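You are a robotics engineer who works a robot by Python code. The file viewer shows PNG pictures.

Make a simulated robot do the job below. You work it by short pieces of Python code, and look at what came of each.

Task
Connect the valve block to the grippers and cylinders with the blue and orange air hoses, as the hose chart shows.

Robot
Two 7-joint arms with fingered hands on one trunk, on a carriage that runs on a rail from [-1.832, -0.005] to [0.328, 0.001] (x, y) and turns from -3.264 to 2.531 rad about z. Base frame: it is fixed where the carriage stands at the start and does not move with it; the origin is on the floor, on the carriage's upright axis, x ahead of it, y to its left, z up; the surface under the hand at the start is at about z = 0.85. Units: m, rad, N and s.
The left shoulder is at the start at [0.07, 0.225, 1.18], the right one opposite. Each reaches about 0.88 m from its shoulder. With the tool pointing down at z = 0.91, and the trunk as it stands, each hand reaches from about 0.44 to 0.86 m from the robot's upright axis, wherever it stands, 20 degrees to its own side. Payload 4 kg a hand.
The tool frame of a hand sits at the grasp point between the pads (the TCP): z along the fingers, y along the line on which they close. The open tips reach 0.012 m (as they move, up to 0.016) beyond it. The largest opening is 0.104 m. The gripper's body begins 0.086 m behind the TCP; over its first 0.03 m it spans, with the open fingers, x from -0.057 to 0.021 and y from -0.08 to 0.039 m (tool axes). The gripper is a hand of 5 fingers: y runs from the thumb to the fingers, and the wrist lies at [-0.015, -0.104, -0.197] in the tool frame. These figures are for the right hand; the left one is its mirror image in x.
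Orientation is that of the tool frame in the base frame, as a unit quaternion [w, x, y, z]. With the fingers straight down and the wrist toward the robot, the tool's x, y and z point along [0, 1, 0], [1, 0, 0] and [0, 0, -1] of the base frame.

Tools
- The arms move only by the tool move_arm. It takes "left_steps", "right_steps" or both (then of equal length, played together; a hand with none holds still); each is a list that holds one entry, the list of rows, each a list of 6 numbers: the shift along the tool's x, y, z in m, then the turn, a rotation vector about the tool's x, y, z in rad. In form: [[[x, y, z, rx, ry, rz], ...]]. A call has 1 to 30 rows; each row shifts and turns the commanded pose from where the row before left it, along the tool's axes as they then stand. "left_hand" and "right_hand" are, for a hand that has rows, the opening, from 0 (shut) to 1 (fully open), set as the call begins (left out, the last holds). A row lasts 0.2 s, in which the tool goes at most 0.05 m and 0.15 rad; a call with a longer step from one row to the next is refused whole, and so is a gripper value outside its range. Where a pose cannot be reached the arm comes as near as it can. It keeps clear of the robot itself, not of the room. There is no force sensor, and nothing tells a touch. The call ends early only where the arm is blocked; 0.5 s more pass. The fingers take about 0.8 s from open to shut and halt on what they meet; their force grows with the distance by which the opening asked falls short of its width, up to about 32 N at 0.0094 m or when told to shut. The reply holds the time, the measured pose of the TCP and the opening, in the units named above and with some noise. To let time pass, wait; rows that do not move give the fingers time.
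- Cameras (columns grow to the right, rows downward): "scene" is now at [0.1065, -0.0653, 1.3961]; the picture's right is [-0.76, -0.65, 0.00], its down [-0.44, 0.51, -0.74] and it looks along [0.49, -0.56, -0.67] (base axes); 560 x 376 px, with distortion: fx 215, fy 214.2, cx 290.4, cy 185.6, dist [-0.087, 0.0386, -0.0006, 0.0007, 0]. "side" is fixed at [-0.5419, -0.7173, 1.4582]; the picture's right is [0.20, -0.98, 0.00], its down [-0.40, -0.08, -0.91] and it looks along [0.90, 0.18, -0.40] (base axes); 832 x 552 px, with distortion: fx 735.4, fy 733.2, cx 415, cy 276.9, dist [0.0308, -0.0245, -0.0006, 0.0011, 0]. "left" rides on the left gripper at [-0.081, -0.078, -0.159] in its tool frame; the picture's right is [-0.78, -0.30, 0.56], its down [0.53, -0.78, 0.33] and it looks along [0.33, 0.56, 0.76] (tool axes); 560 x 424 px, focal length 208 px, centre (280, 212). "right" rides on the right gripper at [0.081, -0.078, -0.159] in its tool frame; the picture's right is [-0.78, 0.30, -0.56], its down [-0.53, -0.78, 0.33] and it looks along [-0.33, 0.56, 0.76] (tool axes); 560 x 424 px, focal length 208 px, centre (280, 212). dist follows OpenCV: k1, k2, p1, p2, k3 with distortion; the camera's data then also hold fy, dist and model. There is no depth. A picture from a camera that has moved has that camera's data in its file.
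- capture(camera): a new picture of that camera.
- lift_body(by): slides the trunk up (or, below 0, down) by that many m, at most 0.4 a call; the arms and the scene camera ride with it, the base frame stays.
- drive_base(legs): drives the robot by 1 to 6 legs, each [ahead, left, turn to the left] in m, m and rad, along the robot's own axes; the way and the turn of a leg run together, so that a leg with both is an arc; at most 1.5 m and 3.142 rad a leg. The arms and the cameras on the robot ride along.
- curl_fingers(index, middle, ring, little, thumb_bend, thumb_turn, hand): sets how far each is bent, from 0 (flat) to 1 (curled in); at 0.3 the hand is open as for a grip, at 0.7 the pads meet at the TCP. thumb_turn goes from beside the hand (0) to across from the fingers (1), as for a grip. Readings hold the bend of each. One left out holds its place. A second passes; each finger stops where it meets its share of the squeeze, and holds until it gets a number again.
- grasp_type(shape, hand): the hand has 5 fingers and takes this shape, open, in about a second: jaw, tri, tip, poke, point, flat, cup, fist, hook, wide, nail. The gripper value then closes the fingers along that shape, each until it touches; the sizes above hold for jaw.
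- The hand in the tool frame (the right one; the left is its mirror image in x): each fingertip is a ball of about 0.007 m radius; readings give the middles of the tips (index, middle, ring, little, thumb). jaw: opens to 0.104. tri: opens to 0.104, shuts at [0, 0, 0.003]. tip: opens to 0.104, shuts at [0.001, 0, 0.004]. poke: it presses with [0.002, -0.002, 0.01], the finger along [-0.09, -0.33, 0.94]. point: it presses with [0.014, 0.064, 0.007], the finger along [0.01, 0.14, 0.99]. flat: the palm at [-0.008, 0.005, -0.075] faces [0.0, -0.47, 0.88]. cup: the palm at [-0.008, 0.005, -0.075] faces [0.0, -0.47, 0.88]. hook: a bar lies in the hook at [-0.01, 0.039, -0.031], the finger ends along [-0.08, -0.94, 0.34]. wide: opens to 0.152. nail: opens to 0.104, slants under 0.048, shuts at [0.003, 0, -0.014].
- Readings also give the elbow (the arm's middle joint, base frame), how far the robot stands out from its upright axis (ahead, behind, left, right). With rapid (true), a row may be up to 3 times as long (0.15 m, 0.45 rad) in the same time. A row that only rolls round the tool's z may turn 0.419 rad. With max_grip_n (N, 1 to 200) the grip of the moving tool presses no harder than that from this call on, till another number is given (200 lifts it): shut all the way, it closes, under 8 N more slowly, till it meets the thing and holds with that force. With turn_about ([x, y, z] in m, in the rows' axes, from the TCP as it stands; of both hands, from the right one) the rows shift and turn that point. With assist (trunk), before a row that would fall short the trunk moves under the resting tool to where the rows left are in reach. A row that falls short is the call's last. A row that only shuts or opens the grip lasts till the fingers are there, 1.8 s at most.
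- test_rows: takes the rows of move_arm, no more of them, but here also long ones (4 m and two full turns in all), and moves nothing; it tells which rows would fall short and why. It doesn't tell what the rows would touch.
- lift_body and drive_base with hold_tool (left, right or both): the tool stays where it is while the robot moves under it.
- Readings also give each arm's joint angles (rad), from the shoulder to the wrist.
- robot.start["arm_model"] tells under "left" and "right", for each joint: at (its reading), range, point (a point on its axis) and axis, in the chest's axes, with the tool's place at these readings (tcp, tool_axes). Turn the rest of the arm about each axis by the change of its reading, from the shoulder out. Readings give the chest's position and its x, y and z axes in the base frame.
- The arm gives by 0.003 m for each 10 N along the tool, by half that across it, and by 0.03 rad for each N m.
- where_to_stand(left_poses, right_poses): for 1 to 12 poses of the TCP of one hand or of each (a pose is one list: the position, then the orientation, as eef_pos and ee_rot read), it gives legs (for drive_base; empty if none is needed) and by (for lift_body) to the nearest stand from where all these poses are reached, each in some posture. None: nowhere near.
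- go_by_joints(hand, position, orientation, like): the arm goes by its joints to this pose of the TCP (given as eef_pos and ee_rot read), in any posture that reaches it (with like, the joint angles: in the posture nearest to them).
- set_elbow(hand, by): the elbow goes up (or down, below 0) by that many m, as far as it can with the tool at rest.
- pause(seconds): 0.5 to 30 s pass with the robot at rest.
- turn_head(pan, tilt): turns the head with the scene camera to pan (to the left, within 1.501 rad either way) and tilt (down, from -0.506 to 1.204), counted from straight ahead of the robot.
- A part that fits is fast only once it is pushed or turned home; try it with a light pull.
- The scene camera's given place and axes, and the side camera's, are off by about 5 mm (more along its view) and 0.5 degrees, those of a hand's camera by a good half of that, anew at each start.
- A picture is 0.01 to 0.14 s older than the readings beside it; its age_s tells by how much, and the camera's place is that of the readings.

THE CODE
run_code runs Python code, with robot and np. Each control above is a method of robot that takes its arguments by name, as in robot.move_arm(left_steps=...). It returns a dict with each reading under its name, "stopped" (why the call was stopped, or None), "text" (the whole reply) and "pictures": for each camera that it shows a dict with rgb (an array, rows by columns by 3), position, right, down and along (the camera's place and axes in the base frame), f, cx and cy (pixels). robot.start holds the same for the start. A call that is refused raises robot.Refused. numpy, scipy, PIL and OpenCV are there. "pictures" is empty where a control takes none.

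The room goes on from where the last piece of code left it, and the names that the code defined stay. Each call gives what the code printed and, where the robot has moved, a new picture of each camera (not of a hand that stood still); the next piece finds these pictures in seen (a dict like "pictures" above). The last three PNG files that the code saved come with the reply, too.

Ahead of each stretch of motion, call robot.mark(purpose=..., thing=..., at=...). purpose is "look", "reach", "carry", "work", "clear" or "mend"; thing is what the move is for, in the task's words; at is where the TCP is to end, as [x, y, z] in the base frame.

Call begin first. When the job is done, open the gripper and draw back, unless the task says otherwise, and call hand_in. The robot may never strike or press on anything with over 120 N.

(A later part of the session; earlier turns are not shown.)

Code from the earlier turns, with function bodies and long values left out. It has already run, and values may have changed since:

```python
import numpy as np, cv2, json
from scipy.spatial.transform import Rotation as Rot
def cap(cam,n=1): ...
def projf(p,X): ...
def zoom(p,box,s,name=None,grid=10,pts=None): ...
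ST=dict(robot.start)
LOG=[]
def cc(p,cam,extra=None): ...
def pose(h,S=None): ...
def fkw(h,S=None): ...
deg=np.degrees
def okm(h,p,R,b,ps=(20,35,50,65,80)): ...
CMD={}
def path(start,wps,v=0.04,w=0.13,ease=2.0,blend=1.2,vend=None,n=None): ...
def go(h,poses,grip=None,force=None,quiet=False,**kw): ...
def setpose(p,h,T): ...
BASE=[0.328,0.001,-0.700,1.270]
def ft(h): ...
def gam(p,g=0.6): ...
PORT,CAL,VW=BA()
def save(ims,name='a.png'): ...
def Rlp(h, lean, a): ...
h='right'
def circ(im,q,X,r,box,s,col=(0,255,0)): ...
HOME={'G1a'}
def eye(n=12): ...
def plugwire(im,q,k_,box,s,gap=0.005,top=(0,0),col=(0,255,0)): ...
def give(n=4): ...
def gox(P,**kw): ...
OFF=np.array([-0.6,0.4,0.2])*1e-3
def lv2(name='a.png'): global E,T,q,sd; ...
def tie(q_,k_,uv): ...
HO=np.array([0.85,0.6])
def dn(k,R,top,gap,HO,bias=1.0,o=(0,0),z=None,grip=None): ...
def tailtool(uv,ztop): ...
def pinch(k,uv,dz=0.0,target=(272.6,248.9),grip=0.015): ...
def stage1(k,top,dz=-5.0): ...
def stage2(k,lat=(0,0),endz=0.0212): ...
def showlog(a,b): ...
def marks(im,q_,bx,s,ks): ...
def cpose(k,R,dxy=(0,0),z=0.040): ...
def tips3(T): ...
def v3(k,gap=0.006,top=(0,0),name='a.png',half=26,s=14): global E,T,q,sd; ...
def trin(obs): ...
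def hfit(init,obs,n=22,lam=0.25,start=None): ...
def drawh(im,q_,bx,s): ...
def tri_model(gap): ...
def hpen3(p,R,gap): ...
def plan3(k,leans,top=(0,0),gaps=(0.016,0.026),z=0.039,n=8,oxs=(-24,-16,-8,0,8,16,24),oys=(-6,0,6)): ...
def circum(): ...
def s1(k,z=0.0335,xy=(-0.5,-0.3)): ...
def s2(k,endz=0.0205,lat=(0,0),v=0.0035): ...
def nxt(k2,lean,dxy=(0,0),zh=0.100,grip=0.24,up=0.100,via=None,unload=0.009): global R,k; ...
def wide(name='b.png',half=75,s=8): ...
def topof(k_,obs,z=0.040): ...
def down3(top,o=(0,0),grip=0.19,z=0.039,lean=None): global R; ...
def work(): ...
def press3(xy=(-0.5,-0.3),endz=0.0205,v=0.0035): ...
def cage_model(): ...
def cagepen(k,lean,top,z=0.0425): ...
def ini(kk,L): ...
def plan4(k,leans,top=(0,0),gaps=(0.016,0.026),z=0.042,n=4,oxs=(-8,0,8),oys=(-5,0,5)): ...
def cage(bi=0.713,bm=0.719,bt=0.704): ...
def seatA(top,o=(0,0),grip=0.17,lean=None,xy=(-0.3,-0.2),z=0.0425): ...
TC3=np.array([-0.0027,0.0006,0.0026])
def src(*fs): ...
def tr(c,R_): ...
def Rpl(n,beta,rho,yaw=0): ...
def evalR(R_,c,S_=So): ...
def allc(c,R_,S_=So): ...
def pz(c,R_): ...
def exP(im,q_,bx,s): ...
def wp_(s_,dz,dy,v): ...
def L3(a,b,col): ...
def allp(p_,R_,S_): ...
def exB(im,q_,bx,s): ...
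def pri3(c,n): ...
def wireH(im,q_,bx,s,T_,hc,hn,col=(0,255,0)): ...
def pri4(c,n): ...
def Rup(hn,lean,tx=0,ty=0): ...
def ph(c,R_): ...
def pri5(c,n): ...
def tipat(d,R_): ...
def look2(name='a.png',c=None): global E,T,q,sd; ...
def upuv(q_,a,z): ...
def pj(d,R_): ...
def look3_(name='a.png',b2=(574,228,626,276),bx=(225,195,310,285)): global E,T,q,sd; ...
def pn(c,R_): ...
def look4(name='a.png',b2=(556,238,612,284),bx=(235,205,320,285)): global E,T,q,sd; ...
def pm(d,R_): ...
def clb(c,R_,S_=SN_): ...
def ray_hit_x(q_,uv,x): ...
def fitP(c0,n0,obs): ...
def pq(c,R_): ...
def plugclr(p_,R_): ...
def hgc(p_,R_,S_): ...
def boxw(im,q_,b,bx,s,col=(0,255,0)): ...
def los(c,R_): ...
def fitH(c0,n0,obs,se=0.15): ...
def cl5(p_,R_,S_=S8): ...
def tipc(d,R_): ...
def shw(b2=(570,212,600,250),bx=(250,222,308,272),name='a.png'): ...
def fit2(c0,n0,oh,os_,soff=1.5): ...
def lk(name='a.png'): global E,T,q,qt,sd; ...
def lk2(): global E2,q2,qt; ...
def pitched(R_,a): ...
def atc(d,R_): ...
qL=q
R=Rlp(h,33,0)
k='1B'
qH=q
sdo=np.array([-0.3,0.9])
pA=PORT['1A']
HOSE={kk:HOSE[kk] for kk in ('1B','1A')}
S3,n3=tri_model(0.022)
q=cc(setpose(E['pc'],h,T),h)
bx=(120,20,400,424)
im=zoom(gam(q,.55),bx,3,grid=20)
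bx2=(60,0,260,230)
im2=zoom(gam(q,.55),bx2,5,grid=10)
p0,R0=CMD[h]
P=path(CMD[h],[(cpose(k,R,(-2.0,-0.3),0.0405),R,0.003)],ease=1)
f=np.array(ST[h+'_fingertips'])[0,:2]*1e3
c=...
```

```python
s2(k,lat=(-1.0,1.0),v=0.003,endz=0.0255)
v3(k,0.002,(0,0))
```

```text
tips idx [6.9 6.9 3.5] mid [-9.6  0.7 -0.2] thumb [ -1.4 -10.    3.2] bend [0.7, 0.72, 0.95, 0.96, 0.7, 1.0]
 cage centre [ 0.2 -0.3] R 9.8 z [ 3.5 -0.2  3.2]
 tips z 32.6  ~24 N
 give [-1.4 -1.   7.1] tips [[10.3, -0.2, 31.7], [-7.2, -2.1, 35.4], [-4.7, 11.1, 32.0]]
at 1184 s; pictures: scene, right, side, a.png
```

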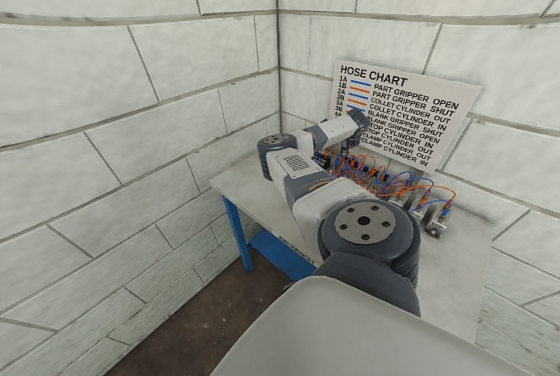

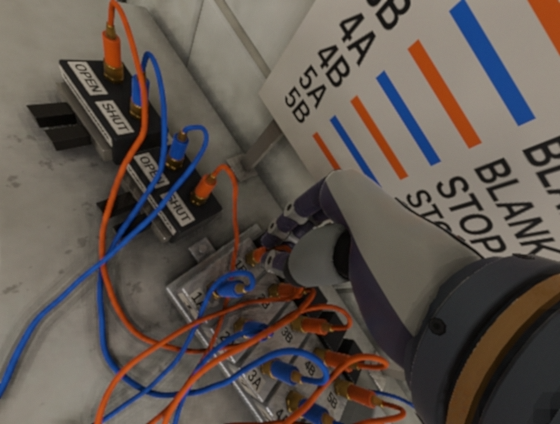

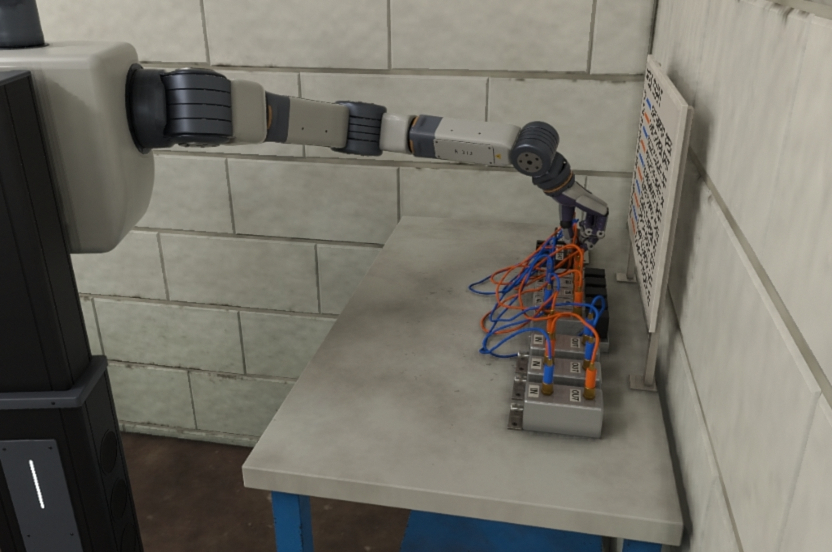

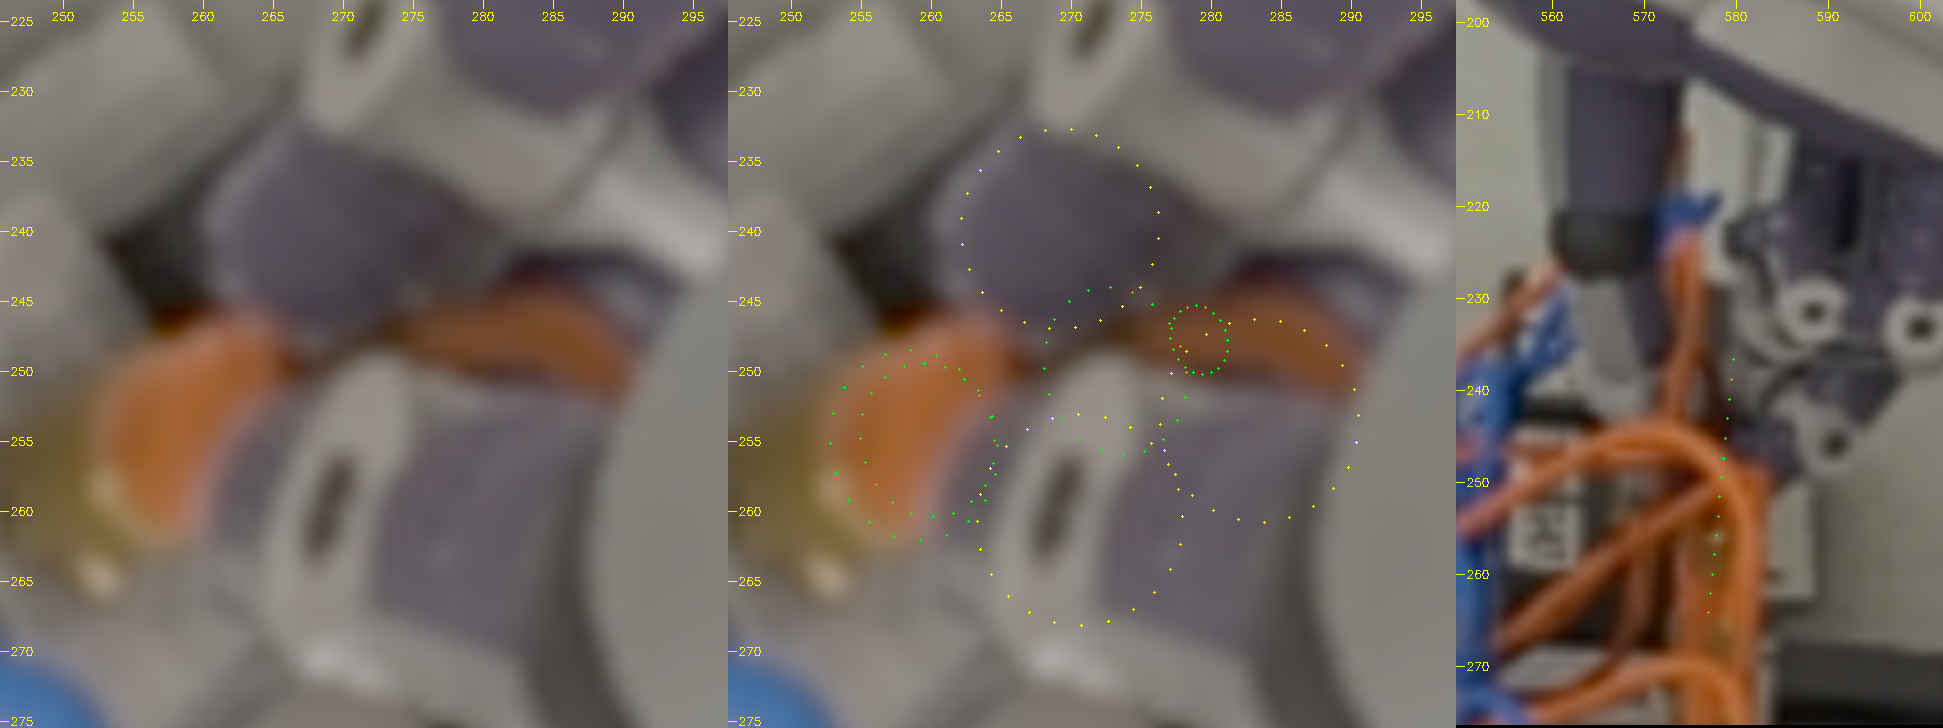

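```python
s2(k,lat=(0,0),v=0.003,endz=0.0212)
v3(k,0.0,(0,0))
```

```text
tips idx [7.4 5.7 5.1] mid [-9.8 -1.3  0.9] thumb [ 0.  -7.2  3.5] bend [0.68, 0.73, 0.95, 0.96, 0.71, 1.0]
 cage centre [-1.1  2. ] R 9.3 z [5.1 0.9 3.5]
 tips z 31.5  ~34 N
 give [-1.  -0.6 10.3] tips [[10.4, 1.4, 29.0], [-8.1, -0.2, 33.2], [-2.0, 9.5, 30.6]]
at 1185 s; pictures: scene, side, a.png
```

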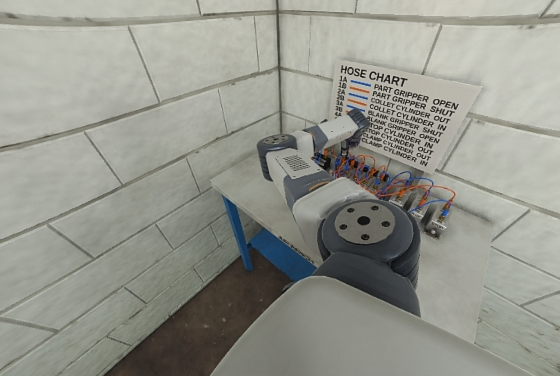

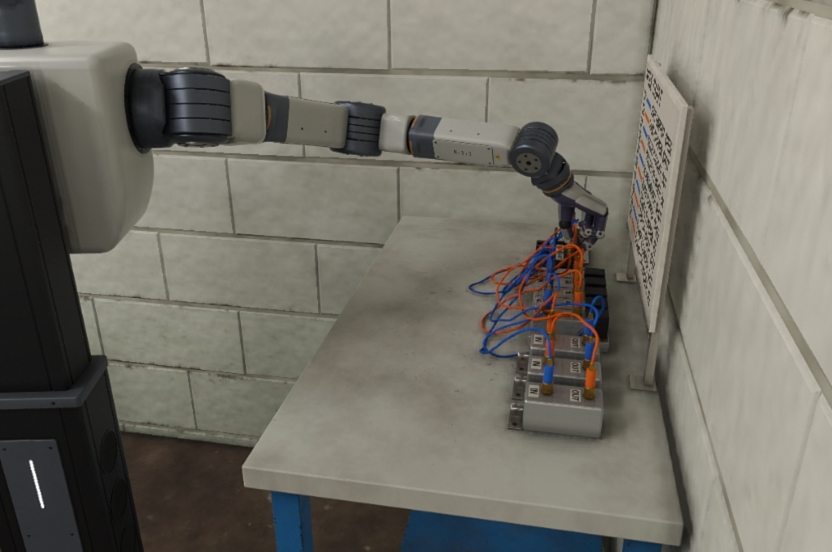

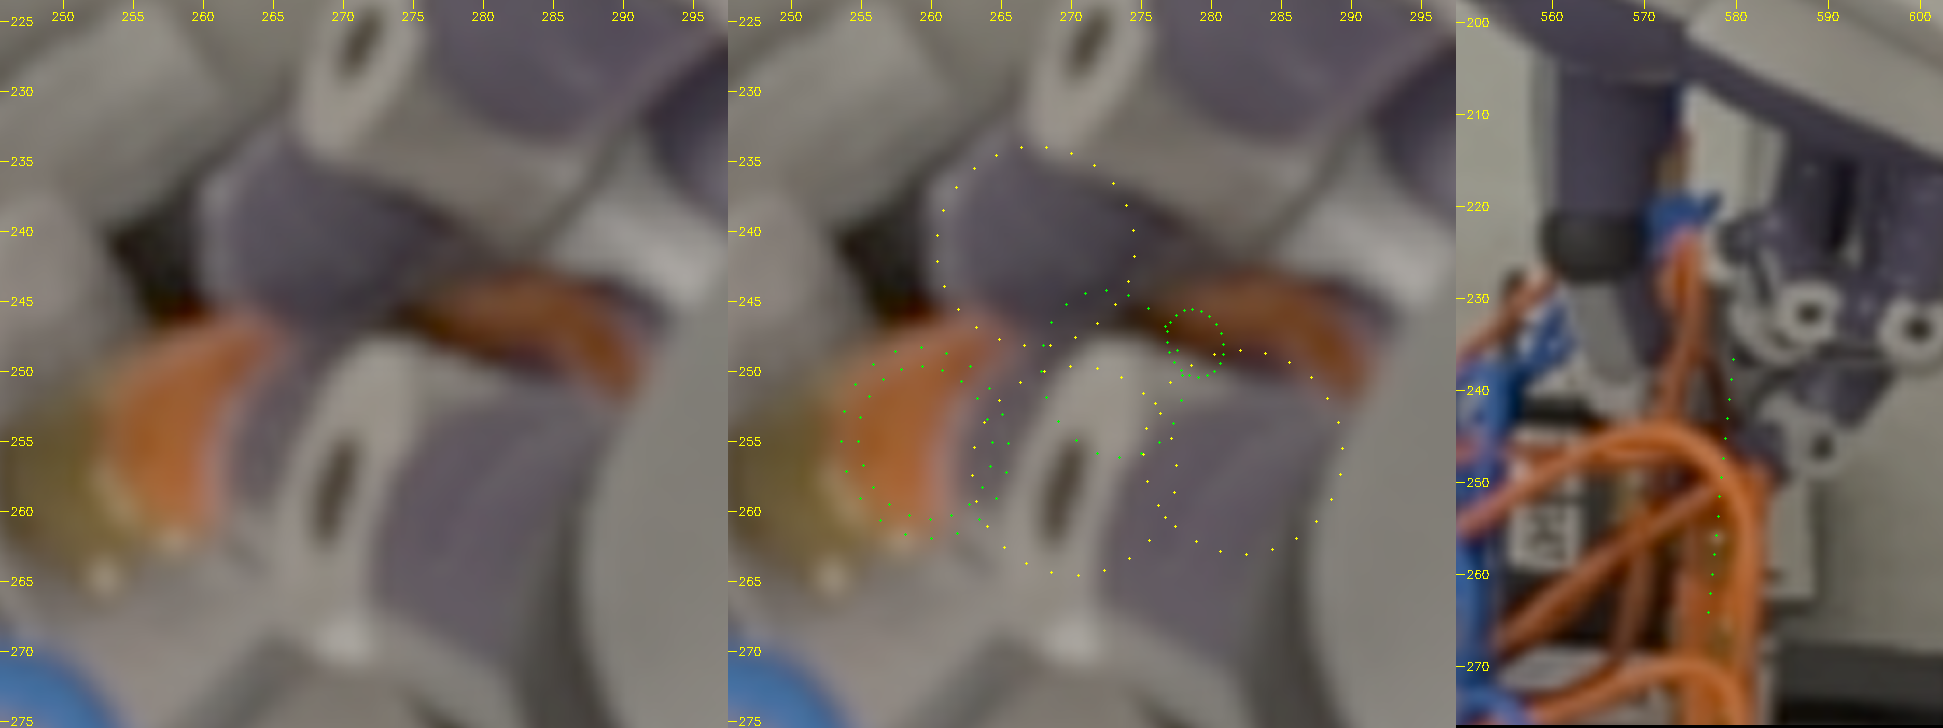

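```python
HOME.add('1B')
E=eye(24); T=(CMD[h][0]+OFF+give(0)[0]*1e-3,CMD[h][1]); q=cc(setpose(E['pc'],h,T),h); sd=cc(cap('side',50),'side',VW['side']); qP=q
bx=(185,255,275,345); i1=zoom(gam(q,.55),bx,10,grid=10)
for a,b in projf(q,HOSE['1A']): cv2.circle(i1,(int(round((a-bx[0]+.5)*10)),int(round((b-bx[1]+.5)*10))),1,(0,255,0),-1)
plugwire(i1,q,'1A',bx,10,gap=0.0055,top=(-5.6,0.6),col=(255,255,0))
b2=(525,225,575,275); i2=zoom(gam(sd,.6),b2,18,grid=5)
for a,b in projf(sd,HOSE['1A'])+sdo: cv2.circle(i2,(int(round((a-b2[0]+.5)*18)),int(round((b-b2[1]+.5)*18))),1,(0,255,0),-1)
save([i1,i2],'a.png')
```

```text
at 1185 s; pictures: a.png
```

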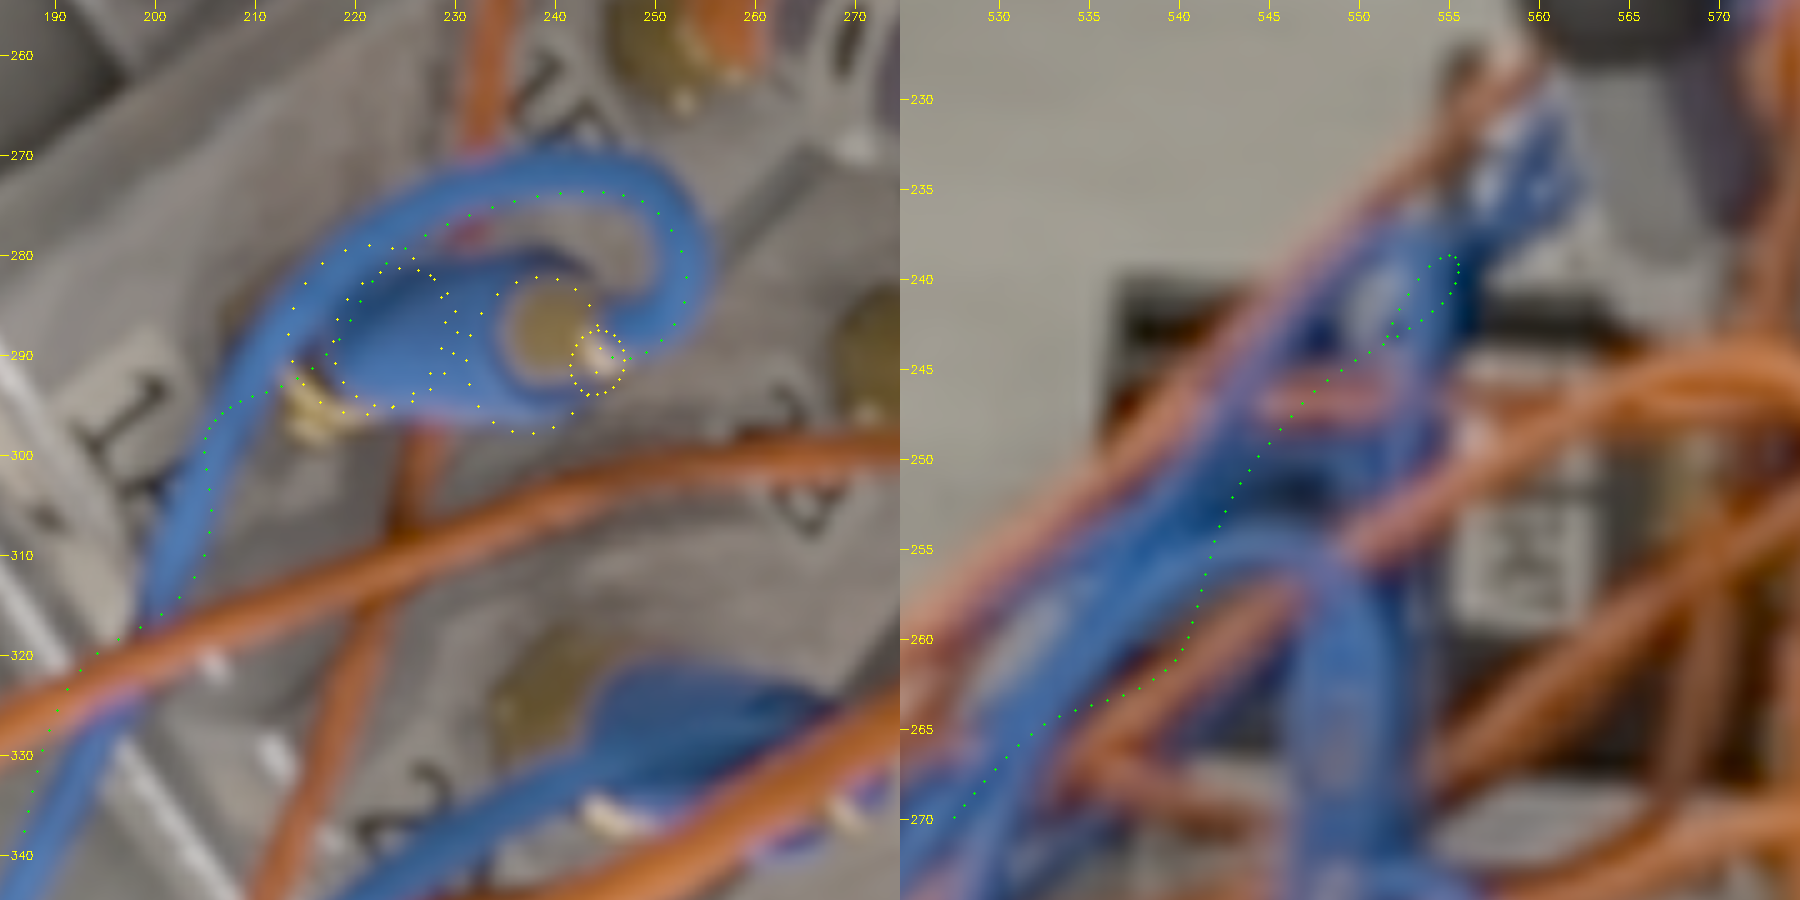

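```python
X,r=trin([(qH,np.array([219,284.3])),(qL,np.array([259.3,243.8])),(qP,np.array([244.8,288.7]))]); print('1A top',((X-pA)*1e3).round(1),r)
iA=pA+np.array([(-5,0,42),(-4.5,-3,48),(0,-6,50),(5,-5,44),(8,1,35),(8,8,26),(6,15,14),(2,23,3),(-4,33,-6),(-10,42,-14)])*1e-3
HOSE['1A']=hfit(iA,[(qH,[(222,284),(225,280),(224.5,275),(220,272.8),(212,273.8),(204,278),(198,285),(193,293),(190,300)]),
  (qL,[(263,246.5),(267.5,248),(270,243),(266,232),(253,216),(240,206),(222,199),(200,196.5),(170,196)]),
  (qP,[(248,288),(251.5,284),(252.5,279),(250,274),(244,271.8),(236,272.5),(228,275.5),(220,280),(213,287),(207,297),(203,308),(200,316),(193,330)])],n=20,lam=0.5)
print(((HOSE['1A'][::3]-pA)*1e3).round(0).tolist())
HOSE['1B']=HOSE['1B']+np.array([-0.002,0.008,-0.007])*np.linspace(1,0,60)[:,None]**0.5
plan4('1A',range(-55,30,5),top=(-5,0.3),gaps=(0.016,0.022,0.028),z=0.040,n=12,oxs=(-6,-3,0,3,6),oys=(-3,0,3))
for L in (-55,-50,-45,-40,-30,-20):
    R_=Rlp(h,L,0); print(L,cl5(cpose('1A',R_,(-5,0),0.0405),R_,S3)[:3],okm(h,cpose('1A',R_,(0,0),0.02),R_,BASE),okm(h,cpose('1A',R_,(0,0),0.10),R_,BASE),cagepen('1A',L,(-5,0.3),0.040),cagepen('1A',L,(-5,0.3),0.036))
```

```text
1A top [-5.2  0.  41.4] [[0.5, -0.3], [0.3, -0.9], [-0.1, 1.1]]
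 rms px 0.42
[[-6.0, -0.0, 42.0], [-5.0, -3.0, 47.0], [-3.0, -5.0, 50.0], [2.0, -7.0, 48.0], [4.0, -7.0, 44.0], [6.0, -6.0, 40.0], [8.0, -4.0, 35.0], [8.0, -2.0, 30.0], [9.0, -0.0, 26.0], [9.0, 2.0, 21.0], [8.0, 4.0, 17.0], [7.0, 6.0, 12.0], [5.0, 9.0, 8.0], [3.0, 11.0, 4.0], [1.0, 14.0, 1.0], [-2.0, 17.0, -2.0], [-4.0, 20.0, -5.0], [-7.0, 23.0, -7.0], [-10.0, 27.0, -9.0], [-12.0, 31.0, -12.0]]
   (1.5, -55, 0.016, (0, 0), -6.1, ('1A', 'index'), 'cage', 0.9, 'upper', 0)
   (1.7, -50, 0.016, (0, 0), -5.6, ('1A', 'index'), 'cage', 1.2, 'upper', 0)
   (2.0, -45, 0.016, (0, 0), -5.1, ('1A', 'index'), 'cage', 1.7, 'upper', 0)
   (2.4, -40, 0.016, (0, 0), -4.4, ('1A', 'index'), 'cage', 2.4, 'upper', 0)
   (2.9, -35, 0.016, (0, 0), -3.8, ('1A', 'index'), 'cage', 3.2, 'upper', 0)
   (3.3, -30, 0.016, (0, 0), -3.0, ('1A', 'index'), 'cage', 3.9, 'upper', 0)
   (4.1, -25, 0.016, (0, 3), -5.2, ('1A', 'index'), 'cage', 4.8, 'upper', 0.2)
   (4.7, -20, 0.016, (0, 3), -4.5, ('1A', 'index'), 'cage', 5.6, 'upper', 0.7)
   (4.7, 25, 0.028, (0, 0), -3.9, ('1A', 'index'), 'cage', 4.4, 'upper', 1.6)
   (5.3, 20, 0.022, (0, 3), -3.9, ('1A', 'index'), 'cage', 5.4, 'upper', 1.9)
   (5.4, -15, 0.016, (0, 3), -3.8, ('1A', 'index'), 'cage', 6.5, 'upper', 1.1)
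   (5.9, 15, 0.022, (0, 3), -3.9, ('1A', 'index'), 'cage', 6.4, 'upper', 2.0)
-55 [(0.5, '1A', 'thumb'), (7.3, '2A', 'mid'), (24.1, '2B', 'index')] 1 0 {'1A': (0.3, -2.8)} {'1A': (1.3, -3.0)}
-50 [(0.8, '1A', 'thumb'), (8.4, '2A', 'mid'), (24.8, '2B', 'index')] 1 0 {} {'1A': (0.5, -2.9)}
-45 [(1.1, '1A', 'thumb'), (9.5, '2A', 'mid'), (25.9, '2B', 'index')] 2 0 {'1A': (0.5, -1.9)} {}
-40 [(1.4, '1A', 'thumb'), (10.7, '2A', 'mid'), (26.6, '2B', 'mid')] 3 2 {'1A': (1.2, -1.4)} {}
-30 [(2.2, '1A', 'thumb'), (13.6, '2A', 'mid'), (25.4, '2B', 'mid')] 5 2 {'1A': (2.8, -0.2)} {'1A': (1.2, -0.6)}
-20 [(3.0, '1A', 'thumb'), (16.7, '2A', 'mid'), (25.5, '2B', 'mid')] 7 5 {'1A': (4.5, 1.1)} {'1A': (2.8, 1.0)}
at 1185 s; pictures: none, as the robot has not moved
```

```python
ok=nxt('1A',-45,dxy=(-5,0),zh=0.074,grip=0.19,up=0.084,unload=0.010)
if ok:
    print(ST[h+'_joint angles'],ST[h+'_elbow']); v3(k,0.0055,(-5.2,0)); wide()
```

```text
14 rows; clear (0.0493, 'chart', 'little')
[1.229, 0.525, 1.466, 1.18, -1.712, -1.316, 0.962] [0.7506, -0.3222, 1.1593]
 give [-0.2 -0.9  0.7] tips [[-8.4, -19.7, 72.4], [-21.2, -7.6, 73.5], [10.5, 11.2, 73.9]]
at 1189 s; pictures: scene, right, side, a.png, b.png
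```

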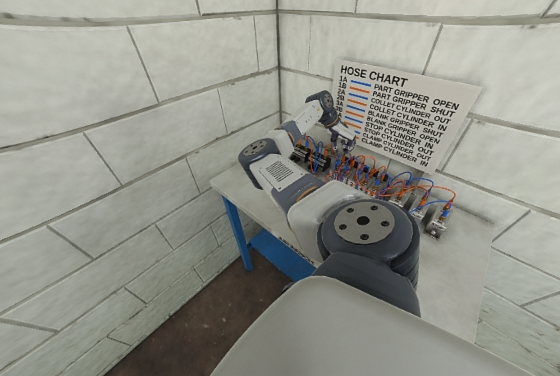

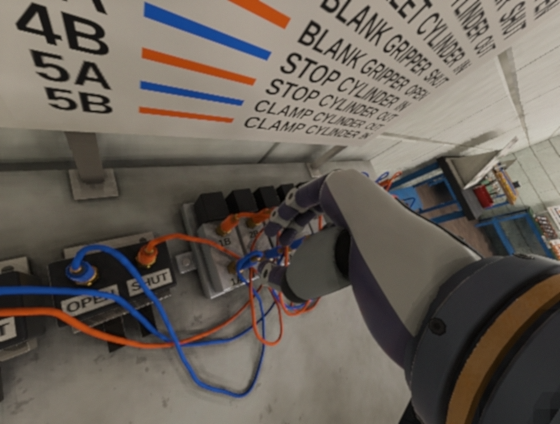

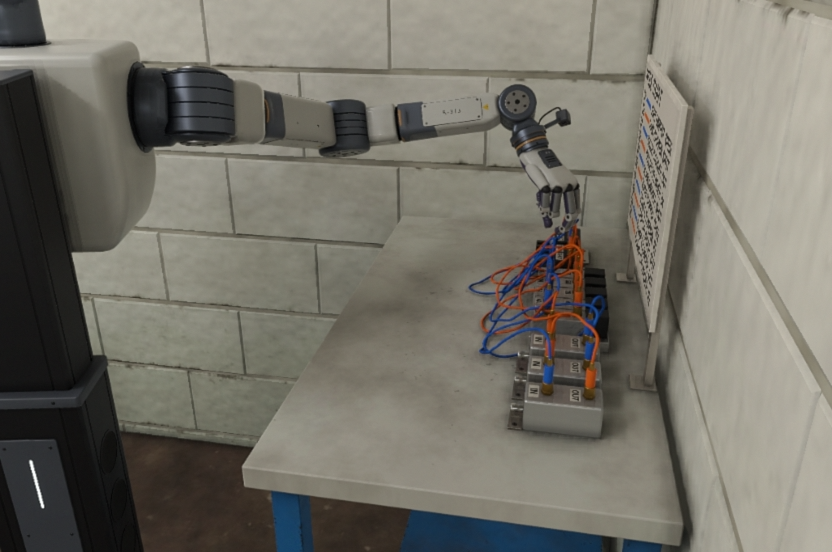

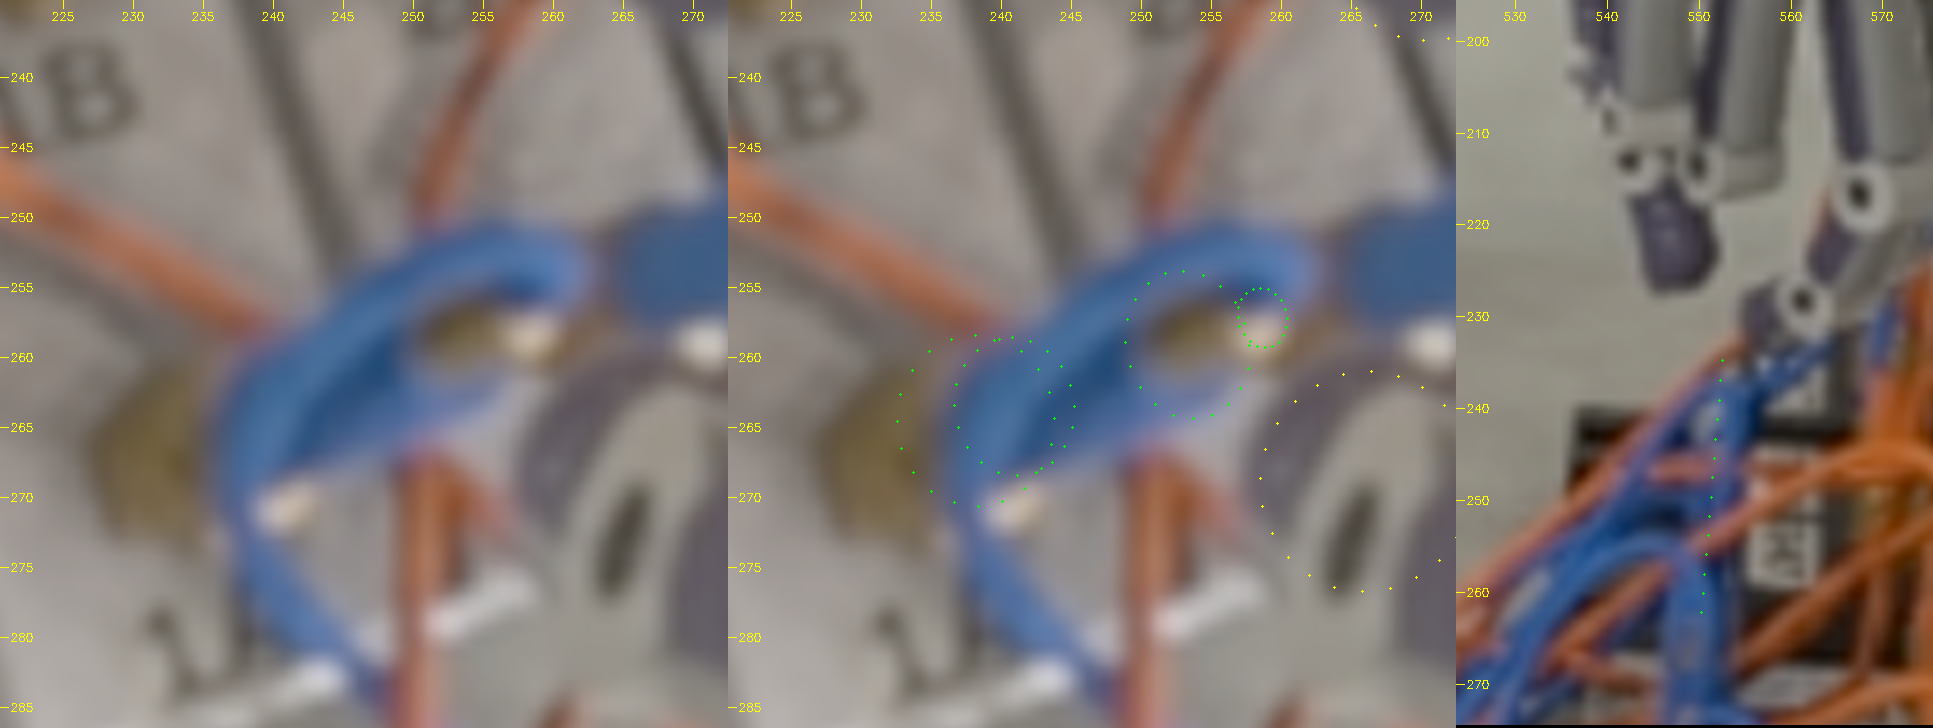

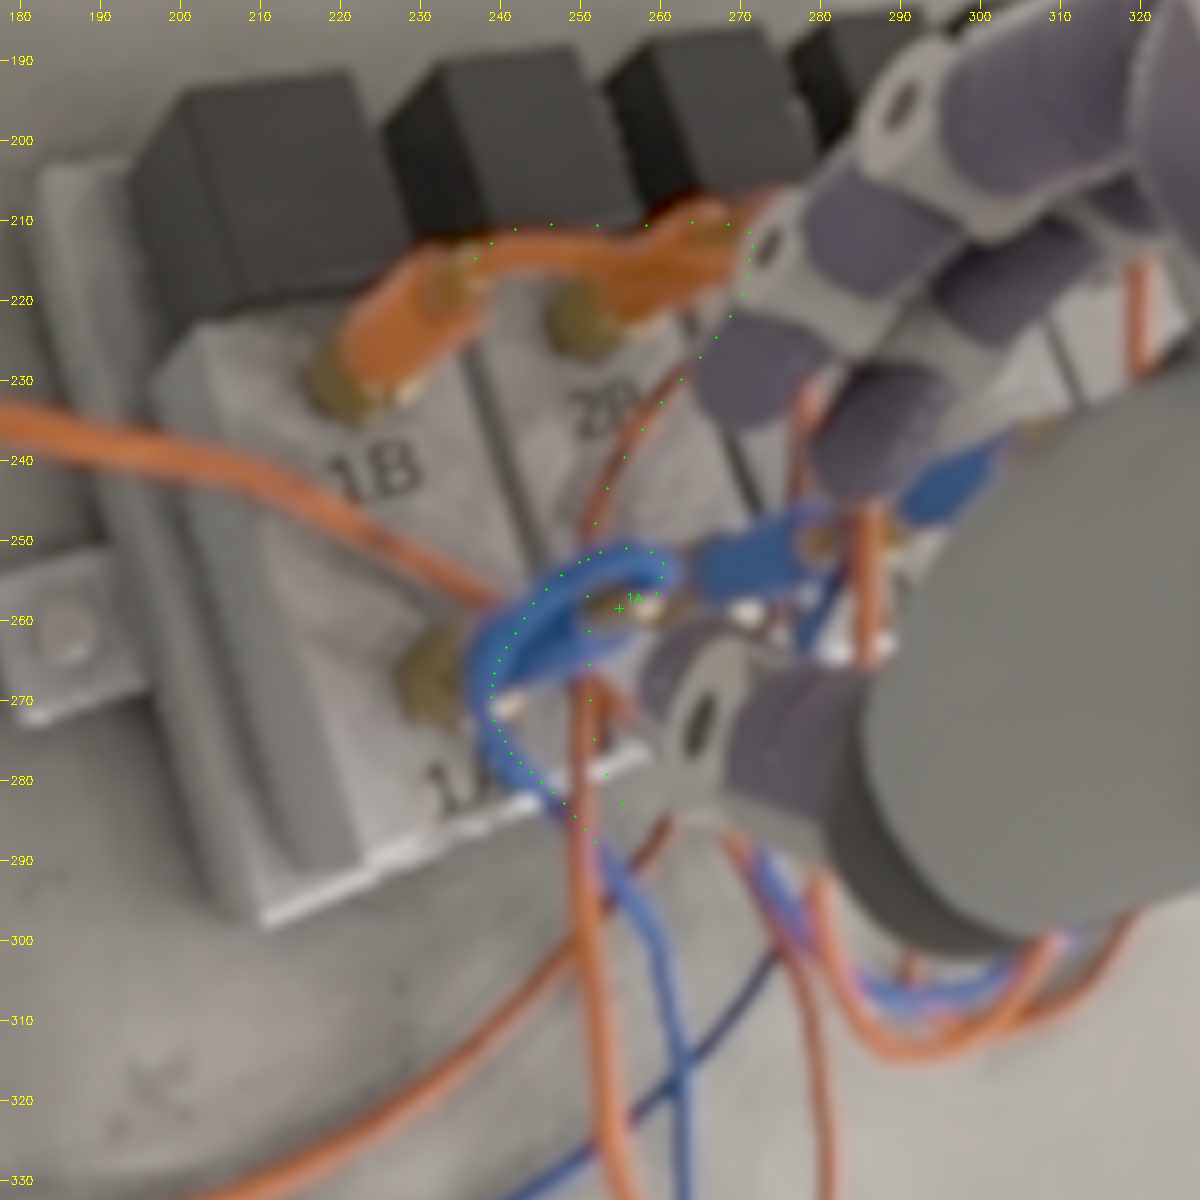

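```python
robot.mark(purpose='reach',thing='blue hose plug at valve port 1A',at=list(map(float,PORT['1A']+[0,0,0.04])))
down3((-5,0),o=(0,0),grip=0.19,z=0.0405,lean=-45)
v3(k,0.0055,(-5.2,0)); ft(h); circum()
```

```text
give [ 0.3 -2.  -0.3] tips [[-8.7, -20.7, 38.3], [-21.5, -8.6, 39.4], [10.2, 10.2, 39.8]]
 tips idx [ 8.6 16.6  4.6] mid [-9.  17.1  3.5] thumb [  0.1 -18.6   3.1] bend [0.62, 0.62, 0.95, 0.96, 0.61, 1.0]
 cage centre [-0.7  0.2] R 18.8 z [4.6 3.5 3.1]
at 1190 s; pictures: scene, right, side, a.png
```

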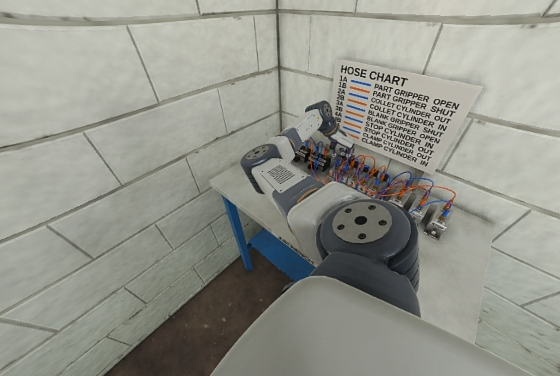

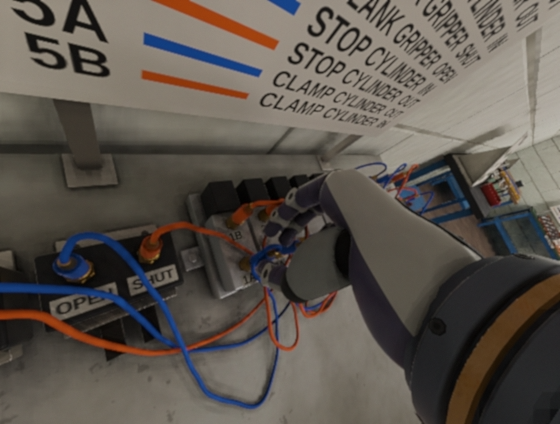

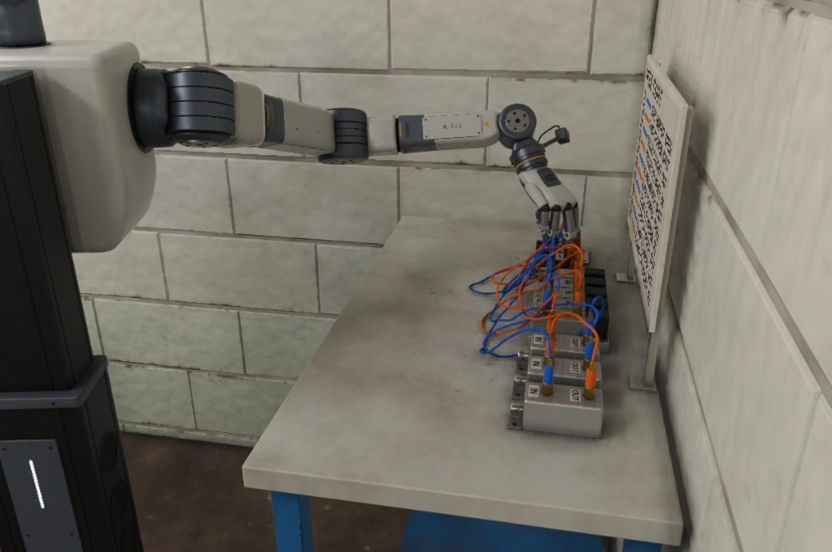

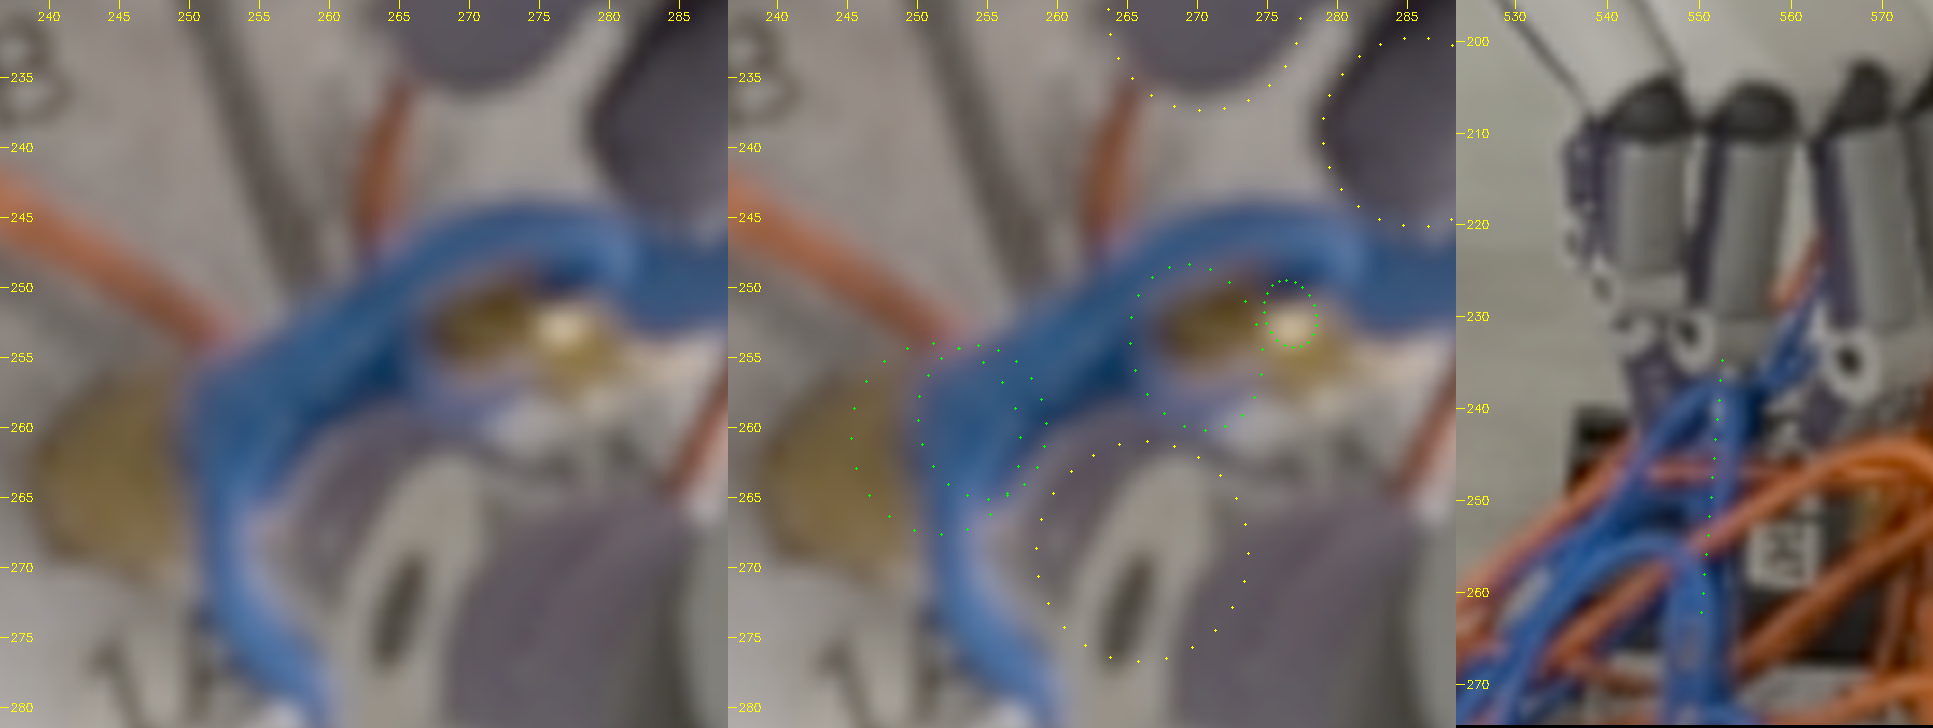

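```python
work()
cage(0.709,0.722,0.707)
v3(k,0.0055,(-5.2,-1))
```

```text
tips idx [6.2 6.7 4.4] mid [-11.2   0.5  -0.3] thumb [ 0.4 -7.2  2.3] bend [0.69, 0.73, 0.95, 0.96, 0.71, 1.0]
 cage centre [-1.9  1.9] R 9.4 z [ 4.4 -0.3  2.3]
 give [ 1.6 -1.9 -0.1] tips [[-2.7, -11.9, 38.6], [-10.7, 4.8, 43.3], [3.0, 2.0, 40.7]]
at 1191 s; pictures: scene, right, side, a.png
```

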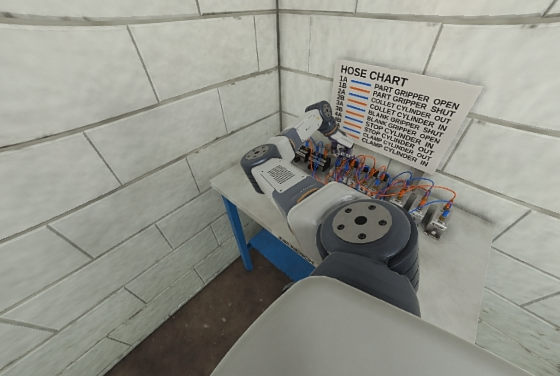

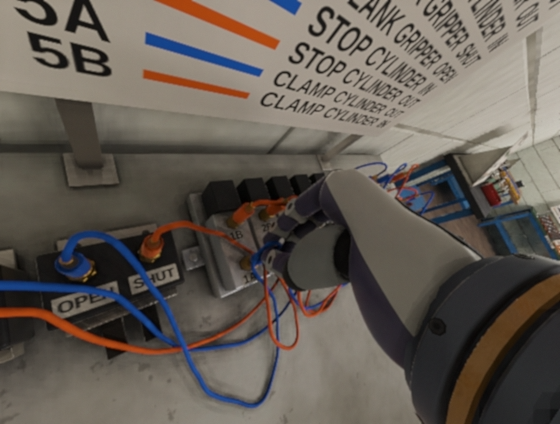

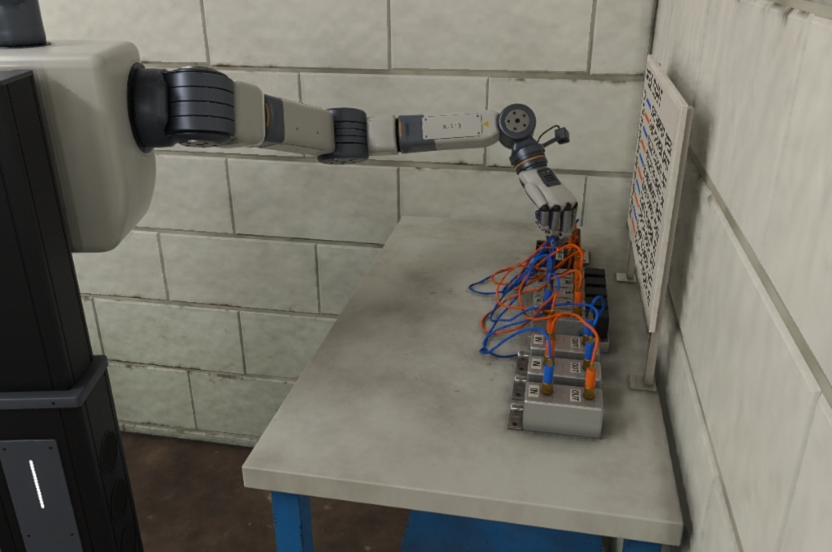

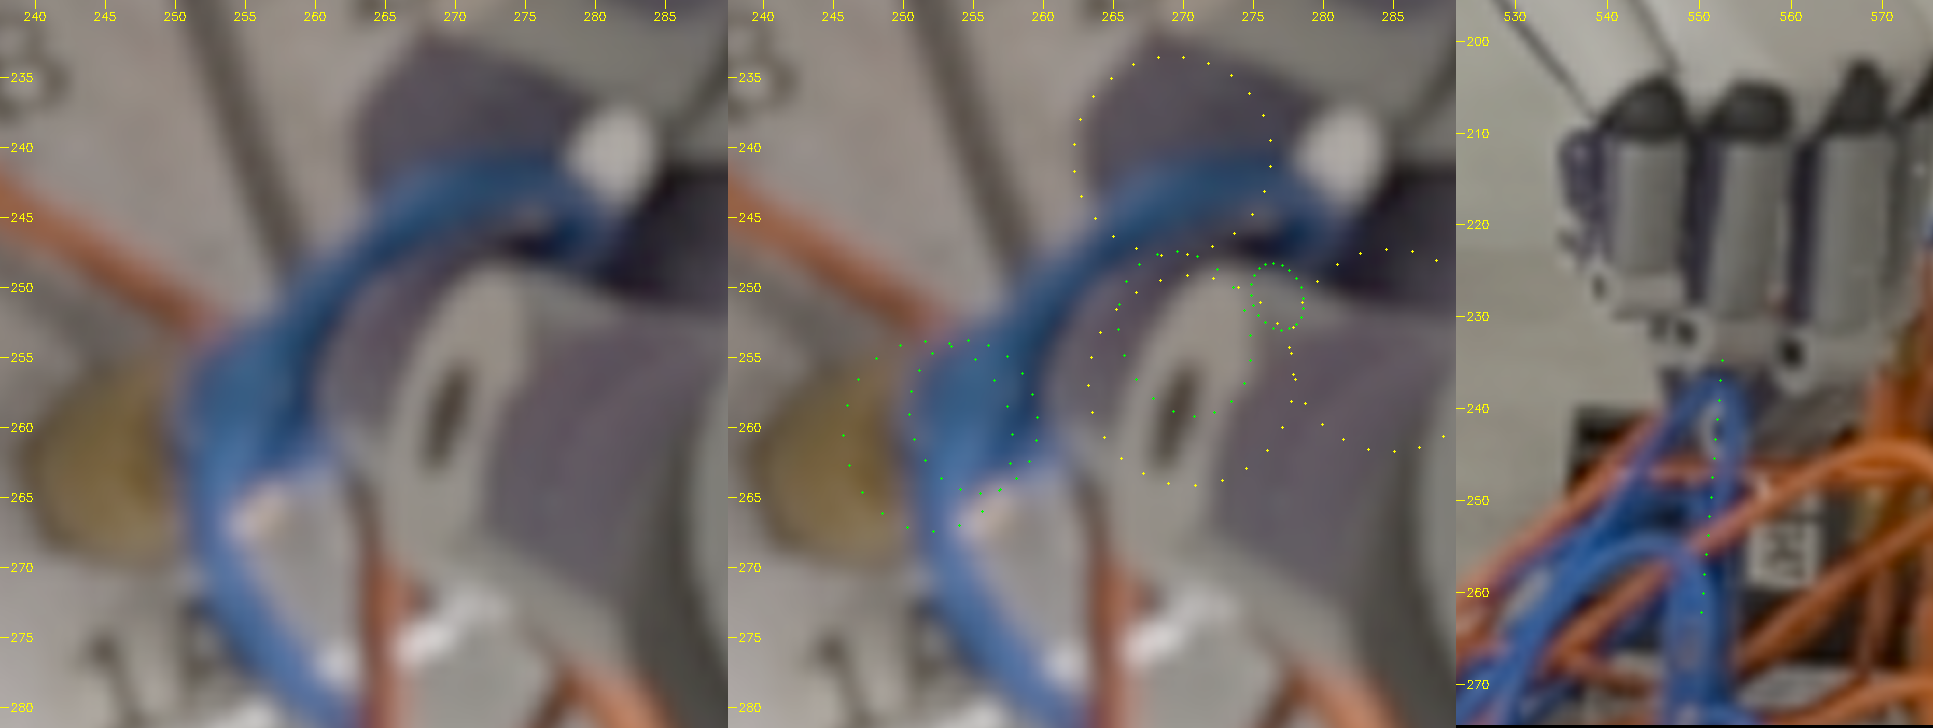

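```python
g=s1(k,z=0.0335,xy=(0.0,0.8))
v3(k,0.005,(0,0))
```

```text
tips idx [6.6 6.1 5.1] mid [-9.6  1.3 -0.3] thumb [ -2.9 -16.1   4. ] bend [0.7, 0.72, 0.95, 0.96, 0.69, 1.0]
 cage centre [ 1.  -4.6] R 12.1 z [ 5.1 -0.3  4. ]
 tips z 36.5  ~10 N
 give [-0.8 -2.1  3. ] tips [[2.3, -10.7, 34.0], [-5.8, 4.1, 39.4], [11.3, 11.7, 35.1]]
at 1193 s; pictures: scene, right, side, a.png
```

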